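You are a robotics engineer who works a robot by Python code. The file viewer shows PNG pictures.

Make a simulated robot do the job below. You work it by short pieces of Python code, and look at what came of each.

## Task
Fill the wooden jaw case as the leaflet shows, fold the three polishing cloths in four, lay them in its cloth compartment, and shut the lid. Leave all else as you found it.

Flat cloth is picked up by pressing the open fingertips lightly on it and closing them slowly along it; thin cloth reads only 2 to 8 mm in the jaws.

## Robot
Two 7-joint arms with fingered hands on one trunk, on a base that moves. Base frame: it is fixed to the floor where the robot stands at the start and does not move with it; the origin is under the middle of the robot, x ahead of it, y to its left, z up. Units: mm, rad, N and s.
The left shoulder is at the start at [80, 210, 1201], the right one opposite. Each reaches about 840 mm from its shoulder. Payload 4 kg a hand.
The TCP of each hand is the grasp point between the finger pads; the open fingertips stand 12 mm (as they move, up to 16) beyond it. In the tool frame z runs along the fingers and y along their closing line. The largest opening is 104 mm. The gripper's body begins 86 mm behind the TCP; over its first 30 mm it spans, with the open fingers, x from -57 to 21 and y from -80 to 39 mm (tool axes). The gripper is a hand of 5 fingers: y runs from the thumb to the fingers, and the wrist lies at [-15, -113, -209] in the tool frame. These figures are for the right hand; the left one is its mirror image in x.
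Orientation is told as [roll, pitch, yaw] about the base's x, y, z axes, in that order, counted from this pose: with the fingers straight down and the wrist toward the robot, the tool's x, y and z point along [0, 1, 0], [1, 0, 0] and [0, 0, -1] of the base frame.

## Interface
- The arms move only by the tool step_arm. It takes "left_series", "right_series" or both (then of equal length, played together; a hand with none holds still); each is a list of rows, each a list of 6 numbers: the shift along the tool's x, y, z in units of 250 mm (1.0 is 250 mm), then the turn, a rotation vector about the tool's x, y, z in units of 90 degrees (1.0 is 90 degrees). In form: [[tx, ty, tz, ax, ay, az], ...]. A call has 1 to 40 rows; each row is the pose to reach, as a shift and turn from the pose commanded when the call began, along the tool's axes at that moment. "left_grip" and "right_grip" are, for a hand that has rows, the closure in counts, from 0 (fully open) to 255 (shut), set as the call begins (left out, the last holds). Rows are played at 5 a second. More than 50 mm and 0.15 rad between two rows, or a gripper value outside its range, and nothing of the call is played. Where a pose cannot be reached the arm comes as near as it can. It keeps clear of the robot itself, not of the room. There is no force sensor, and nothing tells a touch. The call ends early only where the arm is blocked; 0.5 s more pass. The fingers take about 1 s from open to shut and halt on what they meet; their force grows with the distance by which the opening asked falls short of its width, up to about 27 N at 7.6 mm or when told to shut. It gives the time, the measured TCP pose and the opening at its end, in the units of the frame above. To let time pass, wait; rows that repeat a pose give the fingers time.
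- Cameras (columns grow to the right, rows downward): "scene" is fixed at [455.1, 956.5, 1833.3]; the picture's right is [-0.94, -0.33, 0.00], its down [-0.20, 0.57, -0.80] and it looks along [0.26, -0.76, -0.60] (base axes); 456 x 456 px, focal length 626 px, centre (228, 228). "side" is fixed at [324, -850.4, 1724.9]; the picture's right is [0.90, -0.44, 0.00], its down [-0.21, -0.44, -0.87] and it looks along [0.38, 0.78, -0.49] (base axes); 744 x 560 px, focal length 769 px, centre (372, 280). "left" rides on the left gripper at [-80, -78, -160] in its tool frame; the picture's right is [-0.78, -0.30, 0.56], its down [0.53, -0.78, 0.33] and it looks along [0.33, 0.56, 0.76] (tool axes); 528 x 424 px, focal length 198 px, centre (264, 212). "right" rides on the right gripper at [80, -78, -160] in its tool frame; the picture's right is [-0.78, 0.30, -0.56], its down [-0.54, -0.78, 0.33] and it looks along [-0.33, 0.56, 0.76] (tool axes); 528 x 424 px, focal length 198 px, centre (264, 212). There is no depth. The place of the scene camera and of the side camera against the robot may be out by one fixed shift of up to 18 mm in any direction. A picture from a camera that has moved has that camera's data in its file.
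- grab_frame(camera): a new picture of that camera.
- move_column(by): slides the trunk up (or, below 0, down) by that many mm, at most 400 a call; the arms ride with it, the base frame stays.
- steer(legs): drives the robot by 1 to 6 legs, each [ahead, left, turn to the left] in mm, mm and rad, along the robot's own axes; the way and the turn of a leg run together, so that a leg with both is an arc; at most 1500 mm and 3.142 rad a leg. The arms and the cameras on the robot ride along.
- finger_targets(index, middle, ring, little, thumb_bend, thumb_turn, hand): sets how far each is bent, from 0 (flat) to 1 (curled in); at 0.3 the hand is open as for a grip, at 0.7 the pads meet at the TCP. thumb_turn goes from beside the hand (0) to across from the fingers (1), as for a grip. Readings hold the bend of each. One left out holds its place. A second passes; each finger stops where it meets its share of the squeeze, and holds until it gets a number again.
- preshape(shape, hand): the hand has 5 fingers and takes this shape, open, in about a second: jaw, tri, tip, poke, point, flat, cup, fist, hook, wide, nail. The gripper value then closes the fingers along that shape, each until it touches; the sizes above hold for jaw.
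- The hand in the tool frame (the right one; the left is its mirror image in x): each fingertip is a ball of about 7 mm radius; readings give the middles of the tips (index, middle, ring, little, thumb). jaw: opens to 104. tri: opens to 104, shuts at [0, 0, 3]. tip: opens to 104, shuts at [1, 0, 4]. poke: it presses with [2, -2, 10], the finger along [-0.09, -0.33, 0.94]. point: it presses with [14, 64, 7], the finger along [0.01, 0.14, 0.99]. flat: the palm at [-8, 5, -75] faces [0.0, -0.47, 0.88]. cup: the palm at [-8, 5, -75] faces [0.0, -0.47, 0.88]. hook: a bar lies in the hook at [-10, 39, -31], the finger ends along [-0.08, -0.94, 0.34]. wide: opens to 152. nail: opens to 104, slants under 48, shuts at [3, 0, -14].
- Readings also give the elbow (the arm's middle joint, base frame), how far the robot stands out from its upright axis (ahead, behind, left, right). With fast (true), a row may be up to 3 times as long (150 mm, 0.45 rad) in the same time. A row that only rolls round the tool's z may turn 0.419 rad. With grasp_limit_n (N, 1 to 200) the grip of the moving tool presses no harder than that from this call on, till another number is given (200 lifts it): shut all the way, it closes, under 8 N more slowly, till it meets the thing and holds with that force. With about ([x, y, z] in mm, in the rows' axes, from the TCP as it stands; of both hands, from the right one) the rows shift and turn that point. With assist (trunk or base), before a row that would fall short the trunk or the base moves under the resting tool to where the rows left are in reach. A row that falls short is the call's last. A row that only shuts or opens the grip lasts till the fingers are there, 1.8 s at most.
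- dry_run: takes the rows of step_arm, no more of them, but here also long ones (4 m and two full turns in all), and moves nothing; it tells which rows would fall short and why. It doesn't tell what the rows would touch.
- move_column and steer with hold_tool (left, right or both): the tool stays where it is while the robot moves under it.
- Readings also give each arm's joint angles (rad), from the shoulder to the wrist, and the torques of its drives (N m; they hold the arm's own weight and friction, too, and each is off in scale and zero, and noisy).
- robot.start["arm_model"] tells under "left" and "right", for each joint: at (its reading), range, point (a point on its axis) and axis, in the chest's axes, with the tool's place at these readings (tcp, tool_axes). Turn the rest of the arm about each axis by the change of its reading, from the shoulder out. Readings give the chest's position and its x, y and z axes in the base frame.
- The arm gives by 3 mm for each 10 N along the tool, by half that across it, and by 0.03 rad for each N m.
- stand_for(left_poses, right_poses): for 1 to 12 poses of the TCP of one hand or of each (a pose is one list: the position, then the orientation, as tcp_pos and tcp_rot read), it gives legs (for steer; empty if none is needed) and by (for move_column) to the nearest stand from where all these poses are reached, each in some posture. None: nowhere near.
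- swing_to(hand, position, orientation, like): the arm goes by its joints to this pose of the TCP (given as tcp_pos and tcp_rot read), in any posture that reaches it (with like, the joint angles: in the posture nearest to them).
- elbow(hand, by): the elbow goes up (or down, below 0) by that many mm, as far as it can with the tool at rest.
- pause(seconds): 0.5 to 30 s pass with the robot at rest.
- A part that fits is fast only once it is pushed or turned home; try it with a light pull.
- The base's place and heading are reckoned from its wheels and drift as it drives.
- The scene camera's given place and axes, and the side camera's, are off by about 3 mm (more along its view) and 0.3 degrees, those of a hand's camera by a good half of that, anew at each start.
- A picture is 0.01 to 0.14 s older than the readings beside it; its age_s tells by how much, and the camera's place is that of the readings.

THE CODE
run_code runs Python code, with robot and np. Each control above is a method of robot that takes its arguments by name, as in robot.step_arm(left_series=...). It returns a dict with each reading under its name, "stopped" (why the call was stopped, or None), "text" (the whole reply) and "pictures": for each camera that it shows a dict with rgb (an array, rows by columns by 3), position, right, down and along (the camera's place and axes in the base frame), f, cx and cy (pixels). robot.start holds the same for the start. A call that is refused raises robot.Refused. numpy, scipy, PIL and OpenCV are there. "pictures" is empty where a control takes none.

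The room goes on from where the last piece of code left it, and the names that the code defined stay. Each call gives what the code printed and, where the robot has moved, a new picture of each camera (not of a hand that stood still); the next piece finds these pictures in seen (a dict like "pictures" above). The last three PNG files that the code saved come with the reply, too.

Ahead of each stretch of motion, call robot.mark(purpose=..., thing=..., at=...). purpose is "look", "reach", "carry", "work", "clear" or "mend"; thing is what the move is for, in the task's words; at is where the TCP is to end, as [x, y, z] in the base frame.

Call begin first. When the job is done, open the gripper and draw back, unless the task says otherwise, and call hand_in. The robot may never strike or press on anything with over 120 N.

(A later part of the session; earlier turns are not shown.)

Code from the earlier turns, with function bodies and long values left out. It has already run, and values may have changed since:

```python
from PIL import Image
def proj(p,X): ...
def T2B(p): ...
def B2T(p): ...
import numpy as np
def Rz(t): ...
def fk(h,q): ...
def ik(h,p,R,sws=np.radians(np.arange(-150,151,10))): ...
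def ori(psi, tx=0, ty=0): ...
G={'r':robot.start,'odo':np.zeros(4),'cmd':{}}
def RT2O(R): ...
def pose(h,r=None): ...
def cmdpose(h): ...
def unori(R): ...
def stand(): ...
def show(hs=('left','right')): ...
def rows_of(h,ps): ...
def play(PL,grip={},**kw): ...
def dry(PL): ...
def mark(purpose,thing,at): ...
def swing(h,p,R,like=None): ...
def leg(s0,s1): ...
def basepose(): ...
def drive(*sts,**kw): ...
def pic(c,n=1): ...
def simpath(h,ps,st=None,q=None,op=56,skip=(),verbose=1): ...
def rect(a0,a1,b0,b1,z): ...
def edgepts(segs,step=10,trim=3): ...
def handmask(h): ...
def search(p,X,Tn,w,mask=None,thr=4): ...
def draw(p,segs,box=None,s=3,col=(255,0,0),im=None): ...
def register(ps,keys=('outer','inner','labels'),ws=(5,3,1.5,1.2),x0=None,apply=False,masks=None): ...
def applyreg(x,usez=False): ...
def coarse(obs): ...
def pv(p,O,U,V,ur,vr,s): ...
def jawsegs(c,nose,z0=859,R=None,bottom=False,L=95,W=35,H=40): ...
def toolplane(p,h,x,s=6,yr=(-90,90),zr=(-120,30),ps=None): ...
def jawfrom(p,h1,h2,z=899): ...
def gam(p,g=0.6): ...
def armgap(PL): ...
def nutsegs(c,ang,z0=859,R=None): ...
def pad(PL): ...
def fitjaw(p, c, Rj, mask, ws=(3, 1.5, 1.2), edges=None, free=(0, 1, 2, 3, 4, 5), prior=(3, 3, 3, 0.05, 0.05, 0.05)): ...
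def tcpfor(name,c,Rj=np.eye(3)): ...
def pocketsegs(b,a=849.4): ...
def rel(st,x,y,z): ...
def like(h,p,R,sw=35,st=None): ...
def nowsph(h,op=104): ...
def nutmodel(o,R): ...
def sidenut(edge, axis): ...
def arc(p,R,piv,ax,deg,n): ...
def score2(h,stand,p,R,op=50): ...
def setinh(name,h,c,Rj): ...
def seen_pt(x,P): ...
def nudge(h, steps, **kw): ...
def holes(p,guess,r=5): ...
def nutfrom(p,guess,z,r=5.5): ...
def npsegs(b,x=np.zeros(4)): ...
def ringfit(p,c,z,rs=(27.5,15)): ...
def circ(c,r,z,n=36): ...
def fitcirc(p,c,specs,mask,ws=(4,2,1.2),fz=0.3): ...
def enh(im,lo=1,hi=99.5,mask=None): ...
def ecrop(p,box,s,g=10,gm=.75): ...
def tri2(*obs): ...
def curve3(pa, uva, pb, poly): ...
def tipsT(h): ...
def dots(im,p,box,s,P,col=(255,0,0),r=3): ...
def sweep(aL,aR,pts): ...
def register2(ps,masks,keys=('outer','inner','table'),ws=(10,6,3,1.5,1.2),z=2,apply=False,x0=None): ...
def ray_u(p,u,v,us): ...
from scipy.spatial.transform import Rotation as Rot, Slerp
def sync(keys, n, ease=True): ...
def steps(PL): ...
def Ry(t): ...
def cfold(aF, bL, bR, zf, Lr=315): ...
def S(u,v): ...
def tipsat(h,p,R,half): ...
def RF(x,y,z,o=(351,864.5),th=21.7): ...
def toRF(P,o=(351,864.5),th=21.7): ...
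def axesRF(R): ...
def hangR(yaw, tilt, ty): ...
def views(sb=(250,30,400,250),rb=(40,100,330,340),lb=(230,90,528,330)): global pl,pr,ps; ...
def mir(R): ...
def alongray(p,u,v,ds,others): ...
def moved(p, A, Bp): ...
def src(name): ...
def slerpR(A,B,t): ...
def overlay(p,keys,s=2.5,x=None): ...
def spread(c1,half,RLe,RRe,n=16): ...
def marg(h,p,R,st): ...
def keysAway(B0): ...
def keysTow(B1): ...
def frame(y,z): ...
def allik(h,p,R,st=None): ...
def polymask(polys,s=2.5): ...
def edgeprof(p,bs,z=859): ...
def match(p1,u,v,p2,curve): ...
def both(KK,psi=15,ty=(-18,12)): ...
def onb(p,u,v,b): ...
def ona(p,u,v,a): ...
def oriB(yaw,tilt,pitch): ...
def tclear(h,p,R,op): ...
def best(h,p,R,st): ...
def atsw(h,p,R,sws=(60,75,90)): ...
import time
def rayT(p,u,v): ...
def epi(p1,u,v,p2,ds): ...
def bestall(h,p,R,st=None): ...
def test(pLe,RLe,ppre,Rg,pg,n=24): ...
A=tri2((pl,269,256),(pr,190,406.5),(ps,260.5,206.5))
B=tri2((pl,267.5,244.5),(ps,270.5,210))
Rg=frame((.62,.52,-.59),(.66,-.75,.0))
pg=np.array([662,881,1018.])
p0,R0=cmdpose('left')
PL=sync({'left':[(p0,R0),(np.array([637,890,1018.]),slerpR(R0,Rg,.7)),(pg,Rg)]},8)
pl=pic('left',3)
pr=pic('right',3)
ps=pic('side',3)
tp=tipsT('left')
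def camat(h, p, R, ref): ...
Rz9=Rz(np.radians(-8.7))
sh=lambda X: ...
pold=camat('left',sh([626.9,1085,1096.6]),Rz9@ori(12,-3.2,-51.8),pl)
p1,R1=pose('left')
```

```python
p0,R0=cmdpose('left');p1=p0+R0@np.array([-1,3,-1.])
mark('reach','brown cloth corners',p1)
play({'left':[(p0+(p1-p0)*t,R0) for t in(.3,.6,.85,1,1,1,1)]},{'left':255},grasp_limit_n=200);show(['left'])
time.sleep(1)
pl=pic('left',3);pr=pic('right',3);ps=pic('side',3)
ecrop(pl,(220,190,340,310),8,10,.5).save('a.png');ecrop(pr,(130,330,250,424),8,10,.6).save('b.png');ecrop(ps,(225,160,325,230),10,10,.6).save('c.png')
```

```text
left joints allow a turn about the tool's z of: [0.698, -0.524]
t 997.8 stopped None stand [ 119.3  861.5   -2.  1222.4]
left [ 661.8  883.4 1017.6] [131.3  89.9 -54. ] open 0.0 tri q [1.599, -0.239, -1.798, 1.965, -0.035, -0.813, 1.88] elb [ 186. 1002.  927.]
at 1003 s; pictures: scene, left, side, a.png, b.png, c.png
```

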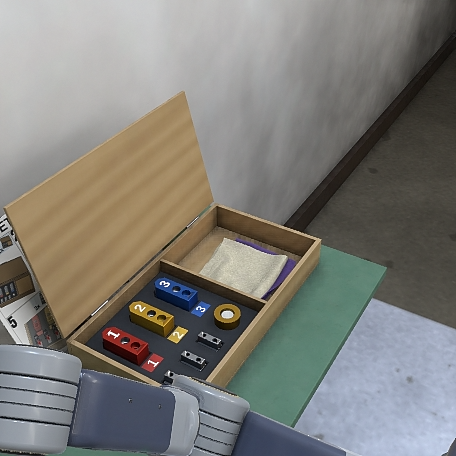

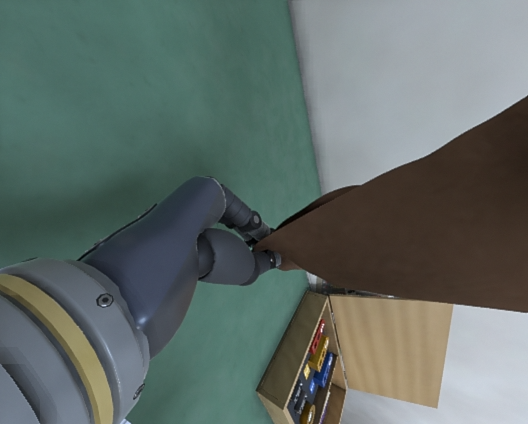

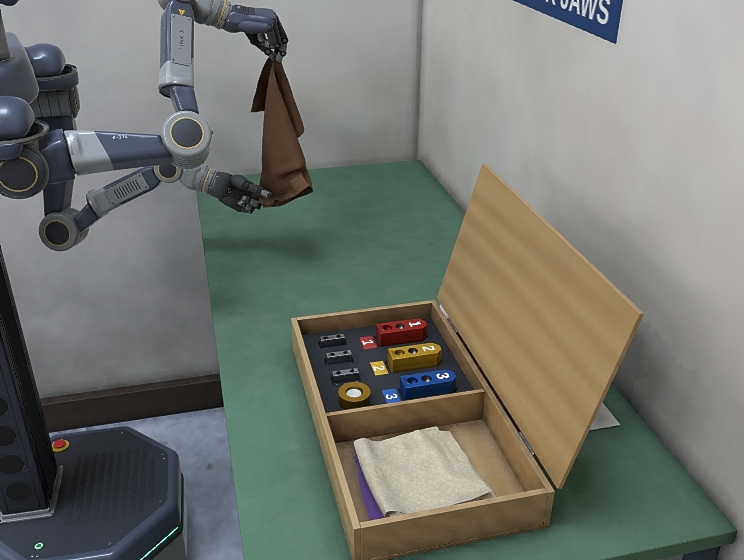

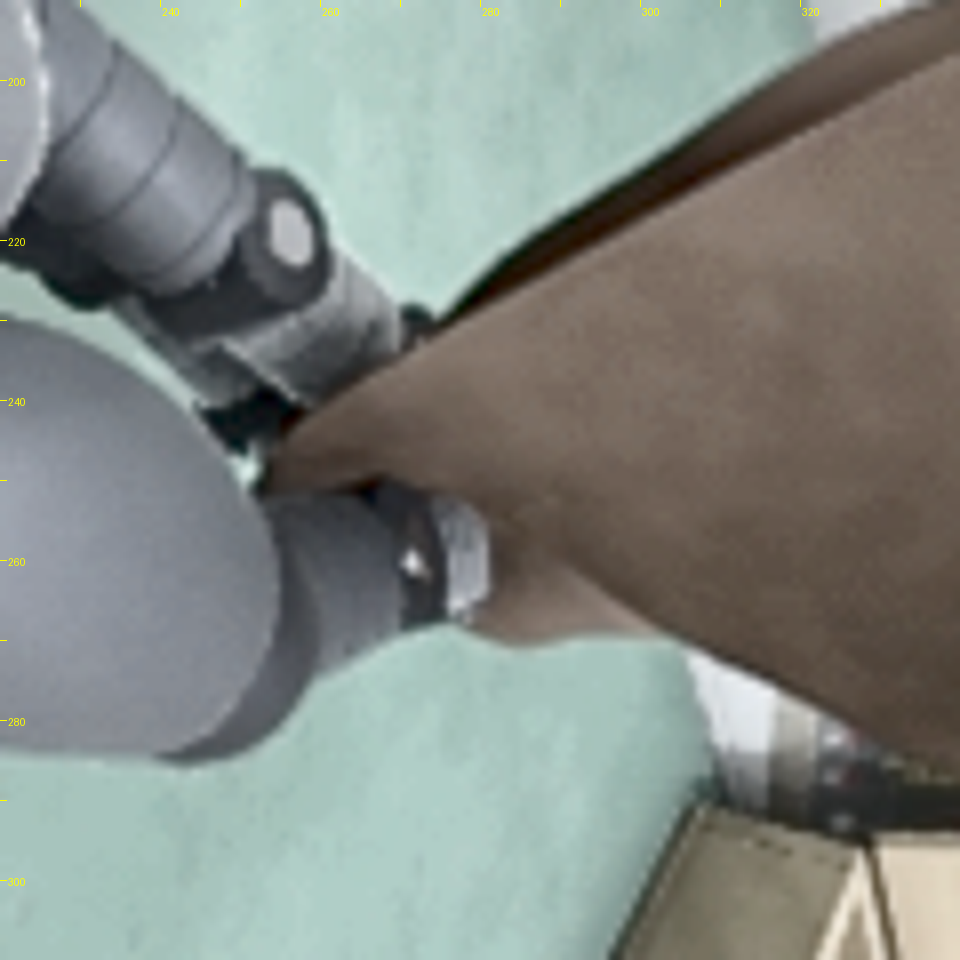

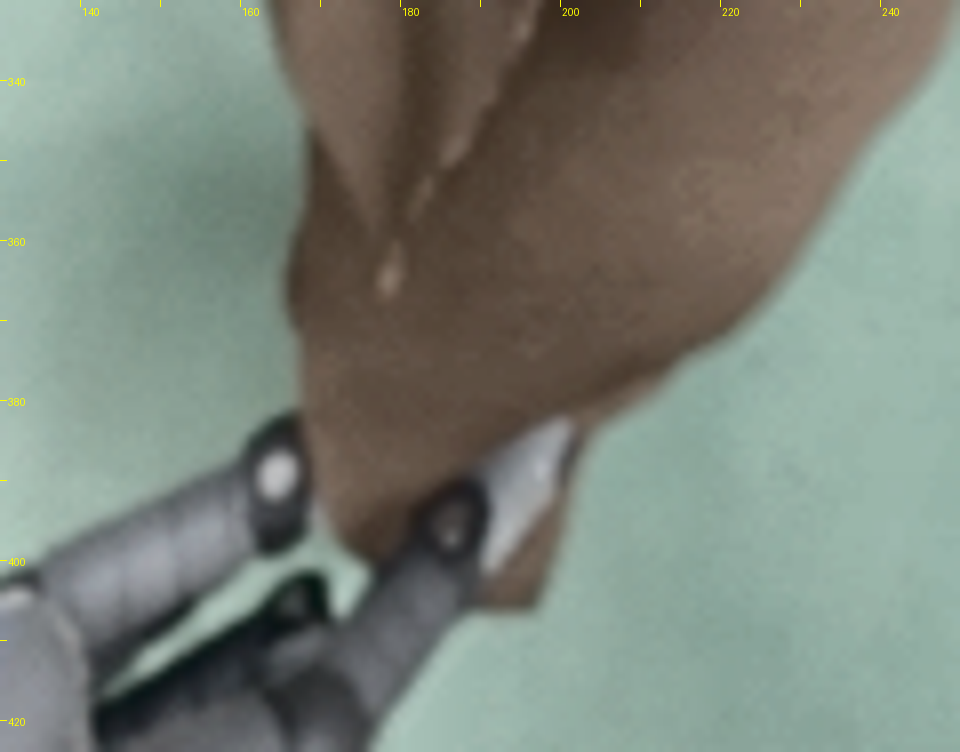

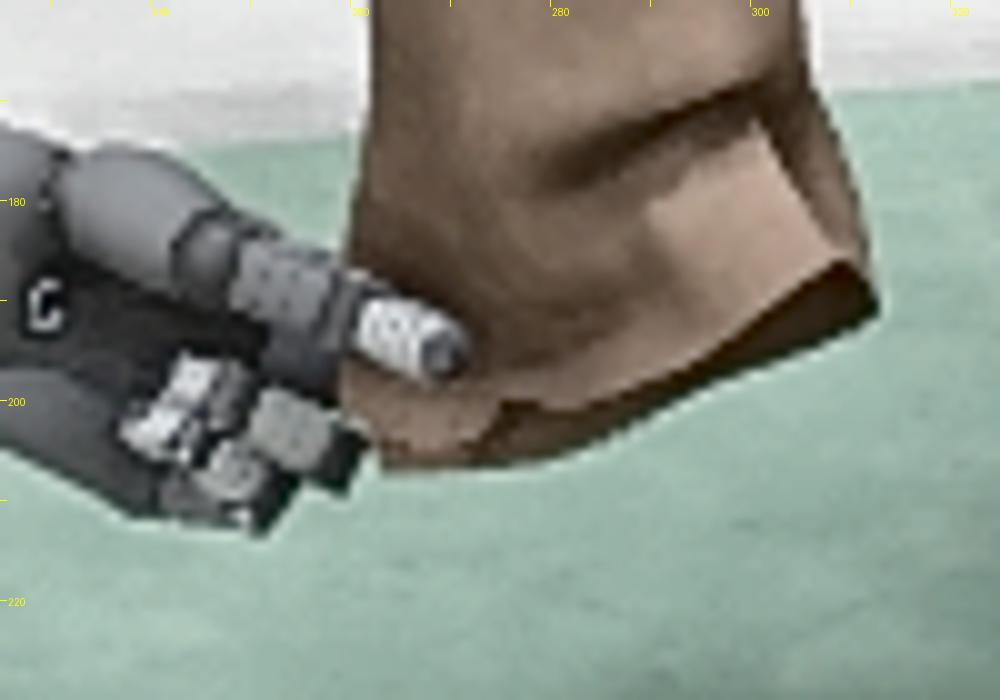

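```python
pL,RL=cmdpose('left');pR,RR=cmdpose('right')
RLe=frame((.3,-.45,.84),(.25,-.83,-.5));RRe=ori(10,-5,55);print(unori(RLe),np.degrees(Rot.from_matrix(RL.T@RLe).as_rotvec()))
Lk=[(662,883,1018),(680,905,1060),(700,935,1130),(700,955,1200),(690,960,1245)];Rk=[(700,899,1331),(655,775,1300),(615,695,1200),(618,722,1082),(640,810,1000)]
K={'left':[(np.array(p,float),slerpR(RL,RLe,t)) for p,t in zip(Lk,(0,.25,.52,.8,1))],'right':[(np.array(p,float),slerpR(RR,RRe,t)) for p,t in zip(Rk,(0,.2,.5,.8,1))]}
K['left'][0]=(pL,RL);K['right'][0]=(pR,RR)
PL=sync(K,28);steps(PL);print([int(np.linalg.norm(a[0]-b[0])) for a,b in zip(PL['left'],PL['right'])])
print([bestall('left',*k) for k in K['left']])
simpath('left',PL['left'],op=10);simpath('right',PL['right'],op=10);print(armgap(PL));dry(PL)
```

```text
[-68.676 -59.71   -7.851] [ 40.657  22.026 118.314]
left max mm 14.8 max rad 0.111
right max mm 24.4 max rad 0.047
[310, 305, 300, 295, 290, 285, 280, 275, 270, 265, 262, 261, 262, 264, 265, 266, 268, 270, 272, 274, 275, 277, 279, 281, 283, 286, 288, 291]
[(0.61, 10, array([ 0.76,  0.16, -1.19,  1.96, -0.12, -0.84,  2.38])), (0.66, 10, array([ 0.86,  0.17, -1.07,  1.9 ,  0.37, -0.51,  1.46])), (0.8, 0, array([ 0.14,  0.34,  0.  ,  1.76,  1.2 , -0.81,  0.19])), (1.0, 20, array([ 0.65,  0.74, -0.53,  1.56,  1.75, -0.92, -0.38])), (0.86, 30, array([ 0.71,  1.03, -0.62,  1.42,  2.01, -1.08, -0.74]))]
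jump at 9 [-0.91  0.75  0.5  -0.02 -0.1   0.4   0.71]
left rows 28 clear (50.1, 'wall2', 35, 17) margin (-0.01, 1, 8) end sw 102 [ 1.02  1.76 -1.69  1.42  0.45  0.8   1.47]
right rows 28 clear (123.0, 'table', 13, 27) margin (0.12, 6, 7) end sw 15 [ 0.51  0.46 -0.59  1.68  1.03 -1.19  0.4 ]
[216, 217, 220, 224, 229, 235, 242, 238, 235, 232, 232, 231, 229, 228, 228, 227, 228, 228, 230, 231, 232, 233, 235, 236, 238, 241, 243, 245]
['left hand would fall short: row 10, 11, 12, 13, 14, 15, 16, 17, 18, 19, 20, 21, 22, 23, 24, 25, 26, 27, 28 (row 10: joint 1 at its end (1 is at the shoulder); short by 15.0 mm and 0.105 rad; another posture of the arm reaches the last pose; with assist the robot looks for a place from which the rows are in reach)']
at 1007 s; pictures: scene, side
```

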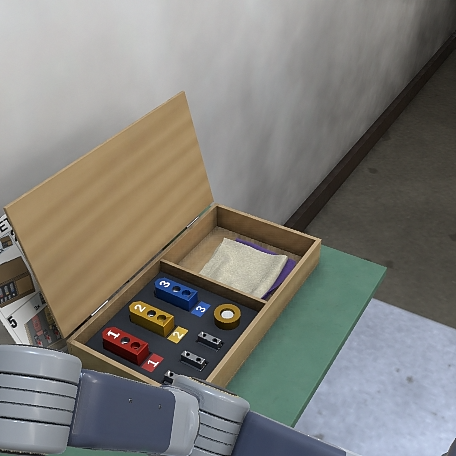

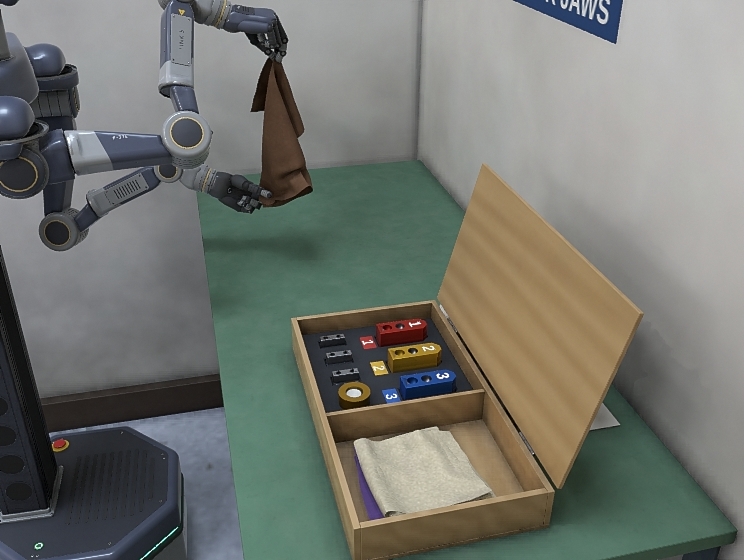

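```python
def mk(Lk,Lo,Rk,n=30):
    K={'left':[(np.array(p,float),R) for p,R in zip(Lk,Lo)],'right':[(np.array(p,float),slerpR(RR,RRe,t)) for p,t in zip(Rk,np.linspace(0,1,len(Rk)))]}
    K['left'][0]=(pL,RL);K['right'][0]=(pR,RR);return sync(K,n)
Rk=[(700,899,1331),(675,850,1320),(635,760,1260),(618,725,1160),(622,750,1065),(640,810,1000)]
for Lk,Lo in[([(662,883,1018),(660,935,1035),(665,965,1080),(680,975,1145),(690,970,1205),(690,960,1245)],[RL,frame((.85,.42,-.3),(.35,-.88,-.25)),ori(15,-3,-58),ori(-8,-20,-45),ori(-38,-42,-28),RLe]),
             ([(662,883,1018),(690,925,1035),(710,960,1080),(710,975,1145),(700,970,1205),(690,960,1245)],[RL,frame((.65,.65,-.3),(.55,-.72,-.35)),ori(35,-5,-55),ori(0,-20,-42),ori(-38,-42,-25),RLe])]:
    P=mk(Lk,Lo,Rk);steps(P);print([int(np.linalg.norm(a[0]-b[0])) for a,b in zip(P['left'],P['right'])]);dry(P)
```

```text
left max mm 14.4 max rad 0.106
right max mm 24.8 max rad 0.037
[313, 312, 310, 308, 306, 303, 299, 294, 289, 285, 280, 276, 272, 268, 263, 260, 258, 257, 258, 261, 264, 267, 270, 273, 276, 279, 282, 285, 288, 291]
['left hand would fall short: row 6, 7, 8, 9, 10, 11, 12, 13, 14, 15, 16, 17, 18, 19, 20, 21, 22, 23, 24, 25, 26, 27, 28, 29, 30 (row 6: joint 1 at its end (1 is at the shoulder); short by 8.0 mm and 0.07 rad; another posture of the arm reaches the last pose; with assist the robot looks for a place from which the rows are in reach)']
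left max mm 14.2 max rad 0.125
right max mm 24.8 max rad 0.037
[313, 311, 309, 307, 304, 300, 296, 292, 287, 284, 281, 280, 278, 275, 272, 269, 267, 266, 265, 266, 268, 270, 273, 275, 277, 280, 282, 285, 288, 291]
['left hand would fall short: row 7, 8, 9, 10, 11, 12, 13, 14, 15, 16, 17, 18, 19, 20, 21, 22, 23, 24, 25, 26, 27, 28, 29, 30 (row 7: joint 1 at its end (1 is at the shoulder); short by 6.0 mm and 0.035 rad; another posture of the arm reaches the last pose; with assist the robot looks for a place from which the rows are in reach)']
at 1012 s; pictures: scene, side
```

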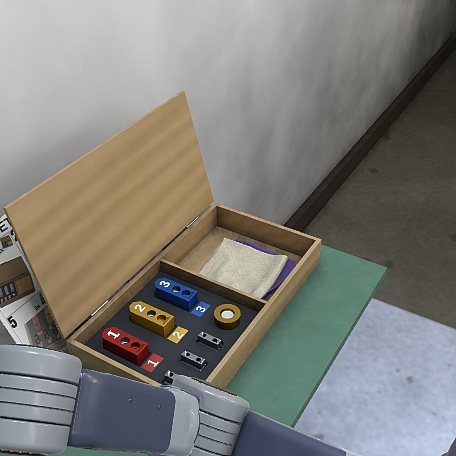

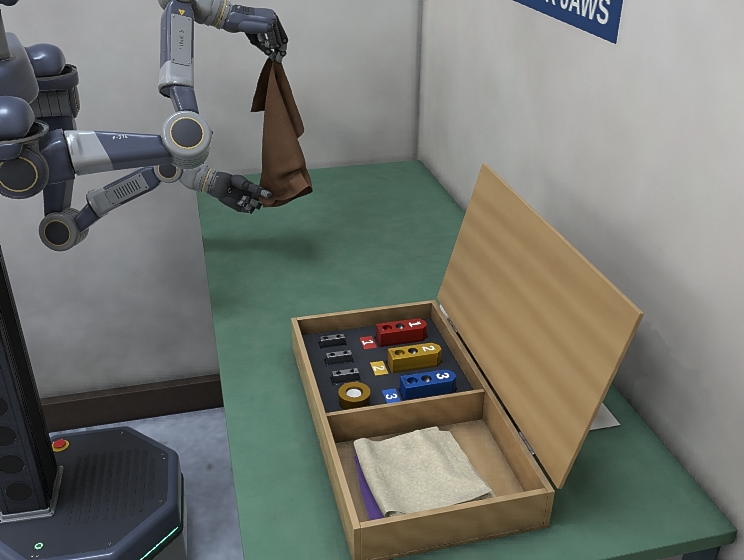

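```python
print(src('ik'));print(src('armsph'))
st=stand();Rs=Rz(np.radians(st[2]));o=np.array([st[0],st[1],st[3]]);p,R=pose('left')
qc=np.array(G['r']['left_joint angles']);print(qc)
so=ik('left',Rs.T@(p-o),Rs.T@R,np.radians(np.arange(-60,61,5)))
for m,sw,q in so:
    if q[5]<0 and q[0]>-.5:print(round(np.degrees(sw)),round(float(m),2),q.round(2))
```

```text
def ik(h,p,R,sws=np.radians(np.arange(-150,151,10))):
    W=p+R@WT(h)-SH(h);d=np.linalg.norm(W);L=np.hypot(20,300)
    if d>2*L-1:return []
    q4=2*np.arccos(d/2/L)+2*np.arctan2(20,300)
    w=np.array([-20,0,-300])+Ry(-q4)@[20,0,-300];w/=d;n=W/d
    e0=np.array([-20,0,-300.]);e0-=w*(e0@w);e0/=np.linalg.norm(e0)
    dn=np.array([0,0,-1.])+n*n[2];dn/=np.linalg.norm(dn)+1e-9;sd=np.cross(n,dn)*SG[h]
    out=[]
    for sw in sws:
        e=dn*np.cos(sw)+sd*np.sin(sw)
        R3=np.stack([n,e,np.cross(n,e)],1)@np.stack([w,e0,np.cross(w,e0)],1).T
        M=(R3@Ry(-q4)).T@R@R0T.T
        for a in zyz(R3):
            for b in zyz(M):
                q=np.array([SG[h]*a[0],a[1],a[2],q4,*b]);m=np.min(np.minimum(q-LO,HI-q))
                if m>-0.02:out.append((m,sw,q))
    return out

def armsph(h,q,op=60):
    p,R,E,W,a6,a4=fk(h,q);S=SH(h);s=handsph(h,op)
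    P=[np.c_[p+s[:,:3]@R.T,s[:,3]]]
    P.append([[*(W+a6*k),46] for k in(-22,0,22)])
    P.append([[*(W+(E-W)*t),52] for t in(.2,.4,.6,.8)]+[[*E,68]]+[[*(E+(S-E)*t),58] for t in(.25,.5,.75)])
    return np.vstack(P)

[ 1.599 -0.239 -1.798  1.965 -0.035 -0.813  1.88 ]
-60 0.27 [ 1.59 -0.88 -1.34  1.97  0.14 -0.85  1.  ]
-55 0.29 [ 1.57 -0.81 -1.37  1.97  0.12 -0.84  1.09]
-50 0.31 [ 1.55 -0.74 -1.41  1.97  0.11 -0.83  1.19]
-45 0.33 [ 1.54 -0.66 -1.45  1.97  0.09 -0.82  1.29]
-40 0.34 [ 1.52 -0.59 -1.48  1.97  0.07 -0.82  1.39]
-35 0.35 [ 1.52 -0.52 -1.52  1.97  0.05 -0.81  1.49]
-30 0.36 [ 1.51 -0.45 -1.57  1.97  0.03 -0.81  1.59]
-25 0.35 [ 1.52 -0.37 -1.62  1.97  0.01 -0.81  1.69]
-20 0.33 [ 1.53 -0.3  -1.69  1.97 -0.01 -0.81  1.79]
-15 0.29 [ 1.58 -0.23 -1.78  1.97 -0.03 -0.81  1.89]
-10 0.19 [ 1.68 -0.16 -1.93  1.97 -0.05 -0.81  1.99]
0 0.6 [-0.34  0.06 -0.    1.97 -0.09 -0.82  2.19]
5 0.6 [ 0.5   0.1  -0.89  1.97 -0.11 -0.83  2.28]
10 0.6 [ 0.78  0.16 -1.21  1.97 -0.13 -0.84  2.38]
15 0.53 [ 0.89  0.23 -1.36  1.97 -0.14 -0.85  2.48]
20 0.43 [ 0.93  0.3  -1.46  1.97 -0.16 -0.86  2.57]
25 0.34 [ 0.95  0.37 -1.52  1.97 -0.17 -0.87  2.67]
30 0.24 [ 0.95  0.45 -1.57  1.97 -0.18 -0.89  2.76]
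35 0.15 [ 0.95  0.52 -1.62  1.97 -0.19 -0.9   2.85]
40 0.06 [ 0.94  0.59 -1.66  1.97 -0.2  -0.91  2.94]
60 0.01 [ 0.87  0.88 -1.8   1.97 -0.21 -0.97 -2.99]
at 1012 s; pictures: none, as the robot has not moved
```

```python
def jpath(h,q0,q1,n=8):
    st=stand();Rs=Rz(np.radians(st[2]));o=np.array([st[0],st[1],st[3]]);out=[]
    for t in np.linspace(0,1,n+1):
        f=fk(h,np.array(q0)*(1-t)+np.array(q1)*t);out.append((o+Rs@f[0],Rs@f[1]))
    return out
pT=np.array([675,915,1062.]);RT_=frame((.8,.55,-.15),(.48,-.8,-.3))
so=ik('left',Rs.T@(pT-o),Rs.T@RT_,np.radians(np.arange(10,46,5)))
for m,sw,q in so:
    if q[5]<0 and q[1]>0:print(round(np.degrees(sw)),round(float(m),2),q.round(2))
qT=[q for m,sw,q in so if q[5]<0 and q[1]>0 and abs(np.degrees(sw)-25)<1][0]
for p_,R_ in jpath('left',qc,qT):print(p_.round(),R_[:,1].round(2),R_[:,2].round(2),int(np.linalg.norm(p_-pR)))
print(src('T2O'),src('RT2O'));print([k for k in G['r'].keys() if 'left' in k]);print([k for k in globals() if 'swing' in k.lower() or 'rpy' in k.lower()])
```

```text
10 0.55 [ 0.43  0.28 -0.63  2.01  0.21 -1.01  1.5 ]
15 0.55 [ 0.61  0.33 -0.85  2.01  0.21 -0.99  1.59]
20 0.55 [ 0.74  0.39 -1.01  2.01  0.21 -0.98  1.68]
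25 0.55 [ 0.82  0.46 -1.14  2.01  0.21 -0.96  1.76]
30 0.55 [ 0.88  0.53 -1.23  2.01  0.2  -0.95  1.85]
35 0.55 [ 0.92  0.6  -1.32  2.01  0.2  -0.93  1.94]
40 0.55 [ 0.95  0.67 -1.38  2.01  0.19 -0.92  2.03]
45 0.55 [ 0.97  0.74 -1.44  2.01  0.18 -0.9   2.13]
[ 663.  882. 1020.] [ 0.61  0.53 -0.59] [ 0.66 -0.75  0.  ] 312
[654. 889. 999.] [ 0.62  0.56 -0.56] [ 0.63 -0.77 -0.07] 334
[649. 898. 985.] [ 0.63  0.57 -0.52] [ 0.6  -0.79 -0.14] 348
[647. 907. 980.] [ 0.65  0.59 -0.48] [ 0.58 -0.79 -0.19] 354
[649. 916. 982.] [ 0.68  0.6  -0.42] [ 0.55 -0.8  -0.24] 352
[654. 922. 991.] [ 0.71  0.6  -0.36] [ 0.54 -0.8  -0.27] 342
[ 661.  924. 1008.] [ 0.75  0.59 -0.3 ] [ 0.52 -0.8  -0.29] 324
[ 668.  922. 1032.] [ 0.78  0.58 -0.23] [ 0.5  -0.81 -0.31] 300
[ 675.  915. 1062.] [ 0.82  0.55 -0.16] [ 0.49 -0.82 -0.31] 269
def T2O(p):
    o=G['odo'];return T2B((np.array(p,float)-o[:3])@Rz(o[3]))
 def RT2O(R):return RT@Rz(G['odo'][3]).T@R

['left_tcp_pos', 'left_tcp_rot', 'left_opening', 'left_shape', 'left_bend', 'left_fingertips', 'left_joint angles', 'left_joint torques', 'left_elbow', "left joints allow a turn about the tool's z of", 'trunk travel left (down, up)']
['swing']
at 1012 s; pictures: none, as the robot has not moved
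```

```python
def dryL(keys,n=24):
    P=sync({'left':[(pL,RL)]+[(np.array(p,float),R) for p,R in keys]},n)
    r=robot.dry_run(left_series=rows_of('left',P['left']));t=[l for l in r['text'].split('\n') if 'fingertips' not in l][0];print(t[:40],t[t.find('(row'):][:90])
R_a=frame((.5,.75,-.43),(.8,-.58,-.1));R_b=ori(12,-3,-52)
dryL([((612,893,1022),R_a),((592,955,1040),slerpR(R_b,R_a,.72)),((600,1030,1068),slerpR(R_b,R_a,.35)),((627,1085,1097),R_b)])
dryL([((620,910,1040),slerpR(RL,R_b,.25)),((600,950,1080),slerpR(RL,R_b,.6)),((620,980,1150),R_b)])
dryL([((670,890,1080),RL),((680,910,1150),slerpR(RL,R_b,.4)),((690,950,1200),R_b)])
dryL([((720,890,1050),RL),((760,910,1110),slerpR(RL,R_b,.4)),((730,950,1200),R_b)])
dryL([((662,950,1030),RL),((662,1020,1060),slerpR(RL,R_a,.9)),((680,1020,1150),R_b)])
dryL([((662,883,1030),RL@Rz(.6)),((662,890,1060),RL@Rz(1.2)),((680,930,1150),RL@Rz(1.8))])
print(src('swing'))
```

```text
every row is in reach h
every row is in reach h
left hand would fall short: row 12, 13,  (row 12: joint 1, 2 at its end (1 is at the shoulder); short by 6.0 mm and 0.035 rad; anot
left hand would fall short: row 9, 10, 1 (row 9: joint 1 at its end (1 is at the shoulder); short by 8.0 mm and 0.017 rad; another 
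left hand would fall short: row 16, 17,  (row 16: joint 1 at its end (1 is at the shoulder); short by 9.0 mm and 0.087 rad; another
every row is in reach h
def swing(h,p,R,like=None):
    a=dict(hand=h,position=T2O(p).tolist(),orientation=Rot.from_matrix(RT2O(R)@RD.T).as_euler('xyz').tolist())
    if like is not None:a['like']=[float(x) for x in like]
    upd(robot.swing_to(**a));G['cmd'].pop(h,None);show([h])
at 1018 s; pictures: scene, side
```

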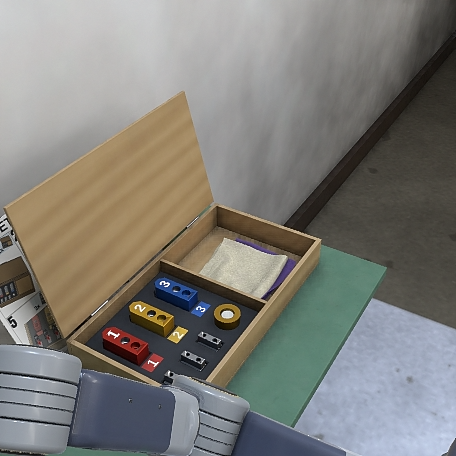

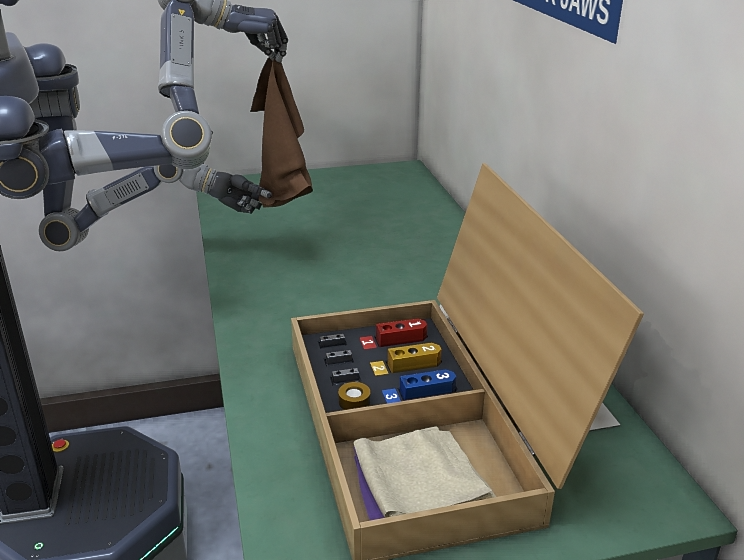

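```python
Rk=[(700,899,1331),(665,850,1318),(625,765,1262),(612,722,1165),(620,745,1068),(640,810,1000)]
Lk=[(662,883,1018),(620,910,1040),(602,950,1082),(625,975,1148),(660,972,1208),(685,960,1245)]
Lo=[RL,slerpR(RL,R_b,.25),slerpR(RL,R_b,.65),ori(-2,-14,-48),ori(-35,-40,-29),RLe]
PL=mk(Lk,Lo,Rk,32);steps(PL);print([int(np.linalg.norm(a[0]-b[0])) for a,b in zip(PL['left'],PL['right'])]);dry(PL);print(armgap(PL))
ext=sync({'left':[PL['left'][-1],(np.array([720,960,1270.]),ori(-85,-15,40))]},8)['left']
dry({'left':PL['left']+ext})
ext=sync({'left':[PL['left'][-1],(np.array([660,1000,1290.]),ori(0,-20,-12))]},8)['left']
dry({'left':PL['left']+ext})
```

```text
left max mm 15.2 max rad 0.108
right max mm 22.2 max rad 0.035
[313, 311, 308, 305, 302, 298, 293, 287, 281, 275, 269, 264, 260, 257, 254, 252, 252, 253, 254, 256, 259, 262, 266, 269, 272, 275, 277, 280, 282, 285, 288, 290]
['every row is in reach']
[214, 214, 214, 214, 214, 214, 215, 217, 219, 223, 229, 226, 223, 221, 221, 222, 224, 227, 227, 228, 230, 232, 233, 235, 236, 237, 238, 240, 241, 242, 244, 245]
['left hand would fall short: row 40 (row 40: joint 6, 7 at its end (1 is at the shoulder); short by 2.0 mm and 2.025 rad; another posture of the arm reaches the last pose; with assist the robot looks for a place from which the rows are in reach)']
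['every row is in reach']
at 1024 s; pictures: scene, side
```

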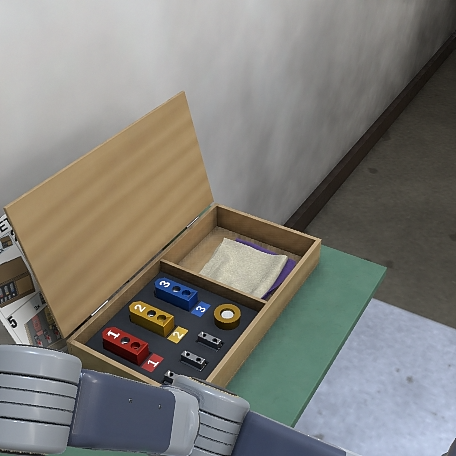

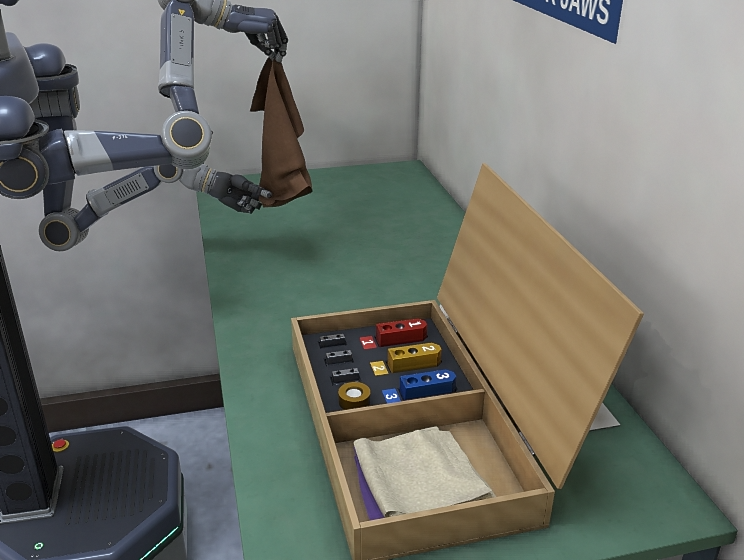

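```python
mark('work','brown cloth',(685,960,1245))
play(PL);show()
time.sleep(1.5)
pl=pic('left',2);pr=pic('right',2);ps=pic('side',2)
Image.fromarray(gam(pl,.6)['rgb']).resize((1056,848),Image.LANCZOS).save('a.png')
Image.fromarray(gam(pr,.6)['rgb']).resize((1056,848),Image.LANCZOS).save('b.png')
ecrop(ps,(170,50,370,290),4).save('c.png')
```

```text
left joints allow a turn about the tool's z of: [2.094, -3.665] | right joints allow a turn about the tool's z of: [2.967, -2.269]
t 1032.3 stopped None stand [ 120.1  862.6   -2.  1221.9]
left [ 684.3  958.5 1246. ] [-68.7 -60.   -7.5] open 0.0 tri q [0.742, 1.042, -0.672, 1.45, 2.042, -1.045, -0.745] elb [ 386. 1242. 1058.]
right [638.8 809.2 999.7] [ 9.8 -4.9 54.9] open 0.0 tri q [0.419, 0.436, -0.469, 1.693, 0.998, -1.234, 0.38] elb [284. 592. 940.]
at 1037 s; pictures: scene, right, left, side, a.png, b.png, c.png
```

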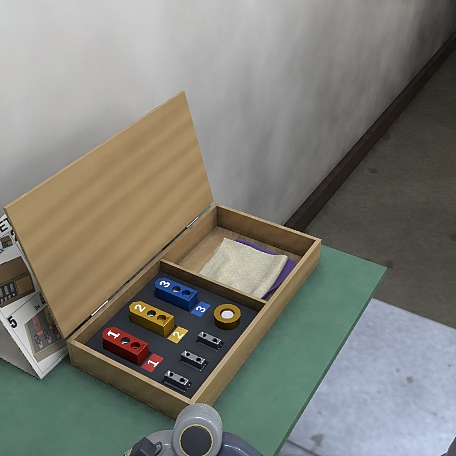

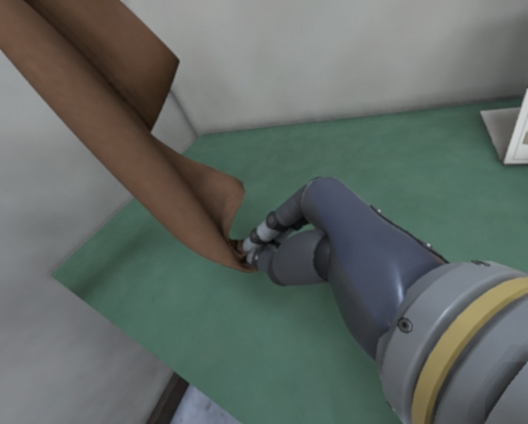

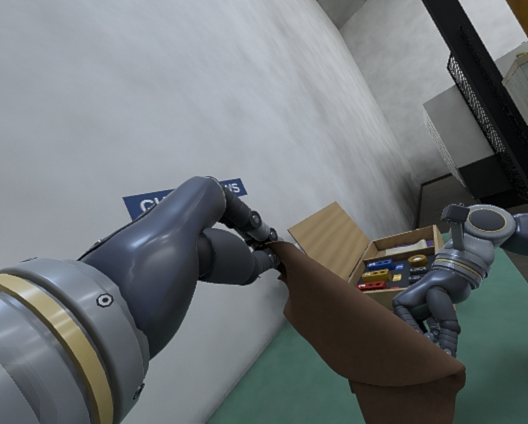

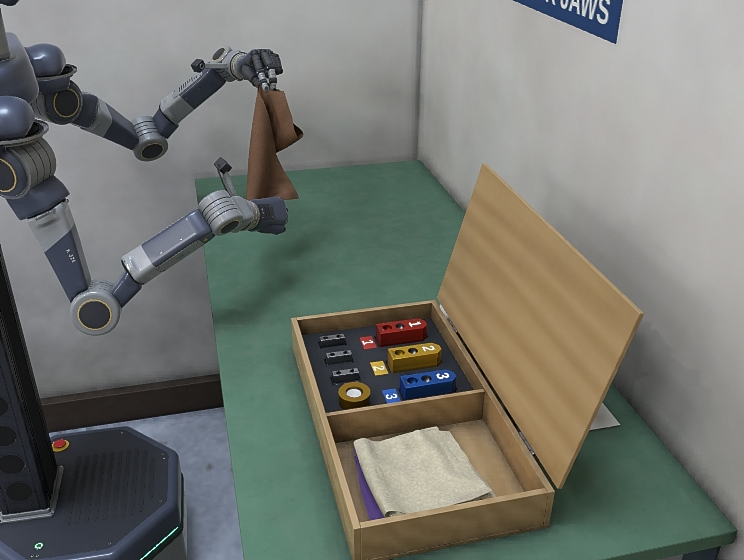

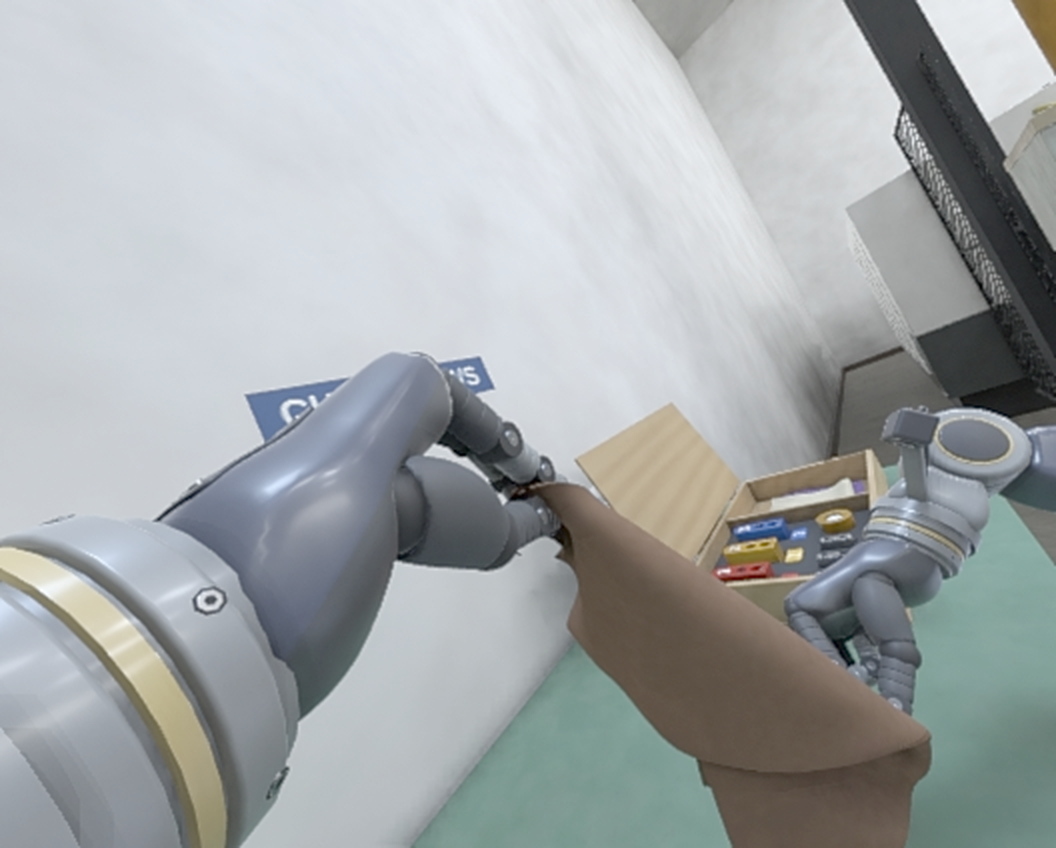

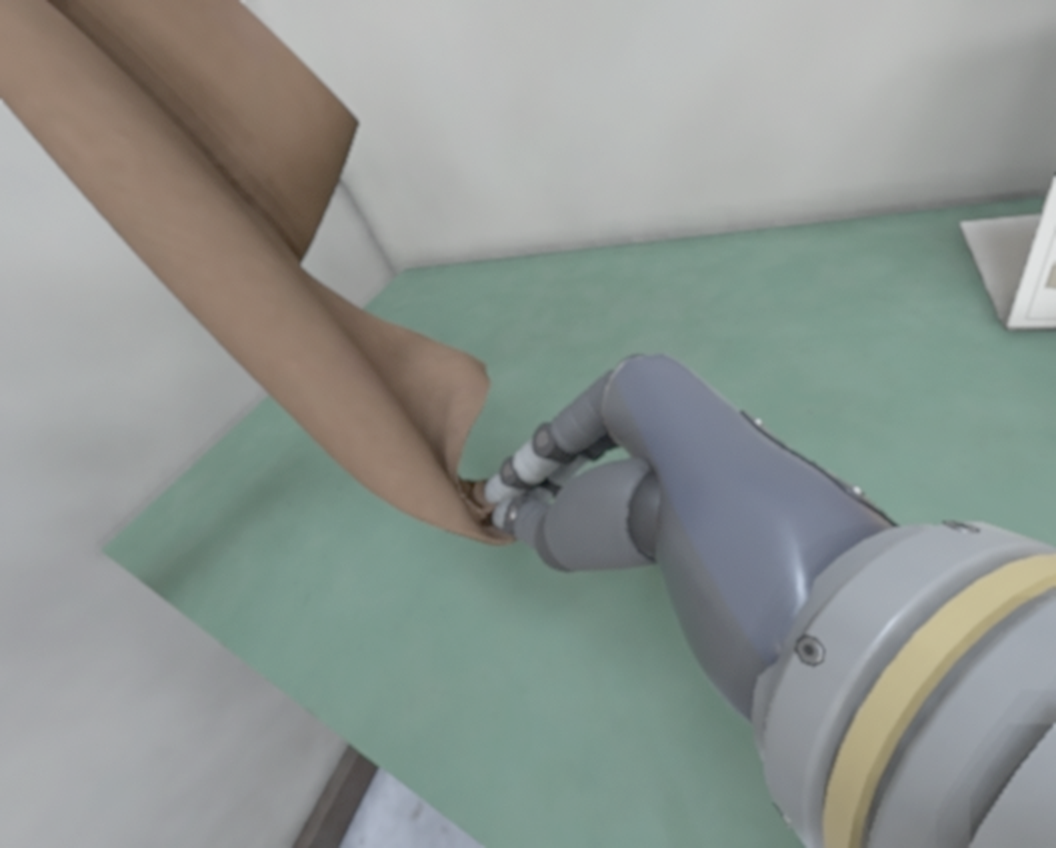

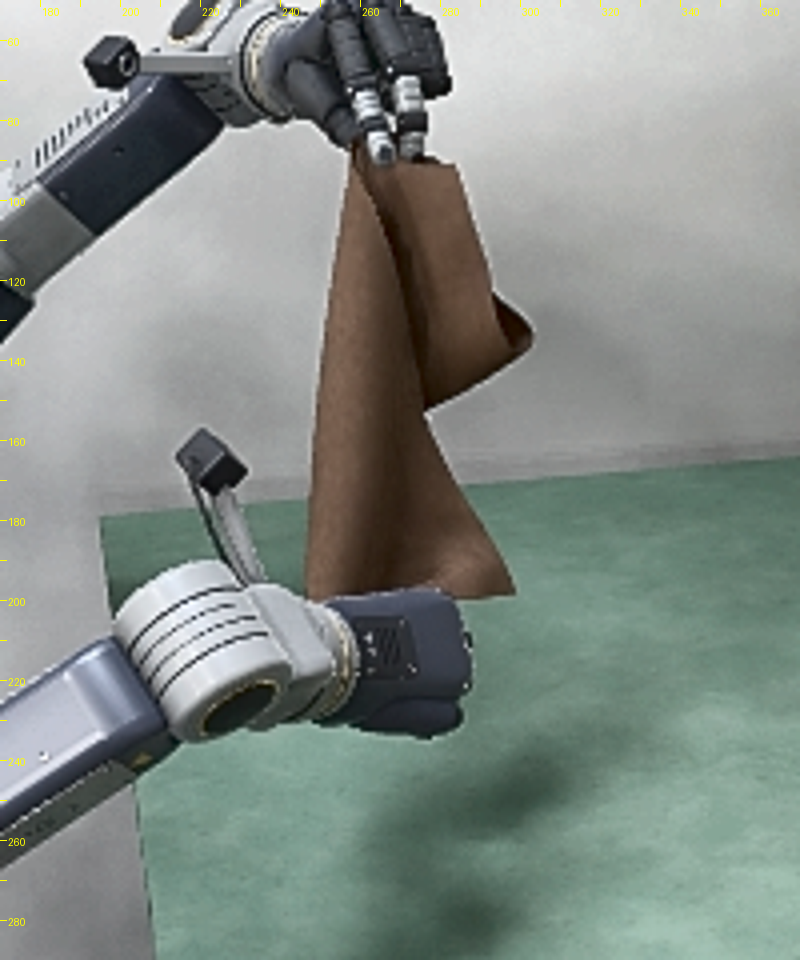

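```python
pR,RR=cmdpose('right');pw=np.array([690,790,1090.])
PL={'right':[(pR,RR)]*2+sync({'right':[(pR,RR),(pR+[10,-22,35],RR),(pw,ori(20,-5,55))]},8)['right']};steps(PL)
mark('reach','brown cloth fold',pw)
play(PL,{'right':140});show(['right'])
time.sleep(3.4);pl=pic('left',1);time.sleep(2)
pl=pic('left',2);pr=pic('right',2);ps=pic('side',2)
ecrop(pl,(250,200,470,424),4.5,10,.55).save('a.png')
ecrop(pr,(0,60,300,380),3.3,10,.6).save('b.png')
ecrop(ps,(200,50,370,260),5).save('c.png')
```

```text
right max mm 19.6 max rad 0.054
right joints allow a turn about the tool's z of: [2.094, -1.571]
t 1040.5 stopped None stand [ 120.6  862.5   -2.  1222.1]
right [ 689.2  788.3 1089.7] [19.9 -4.7 55. ] open 47.7 tri q [0.379, 0.86, -0.415, 1.37, 1.267, -1.403, 0.333] elb [ 383.  554. 1014.]
at 1049 s; pictures: scene, right, side, a.png, b.png, c.png
```

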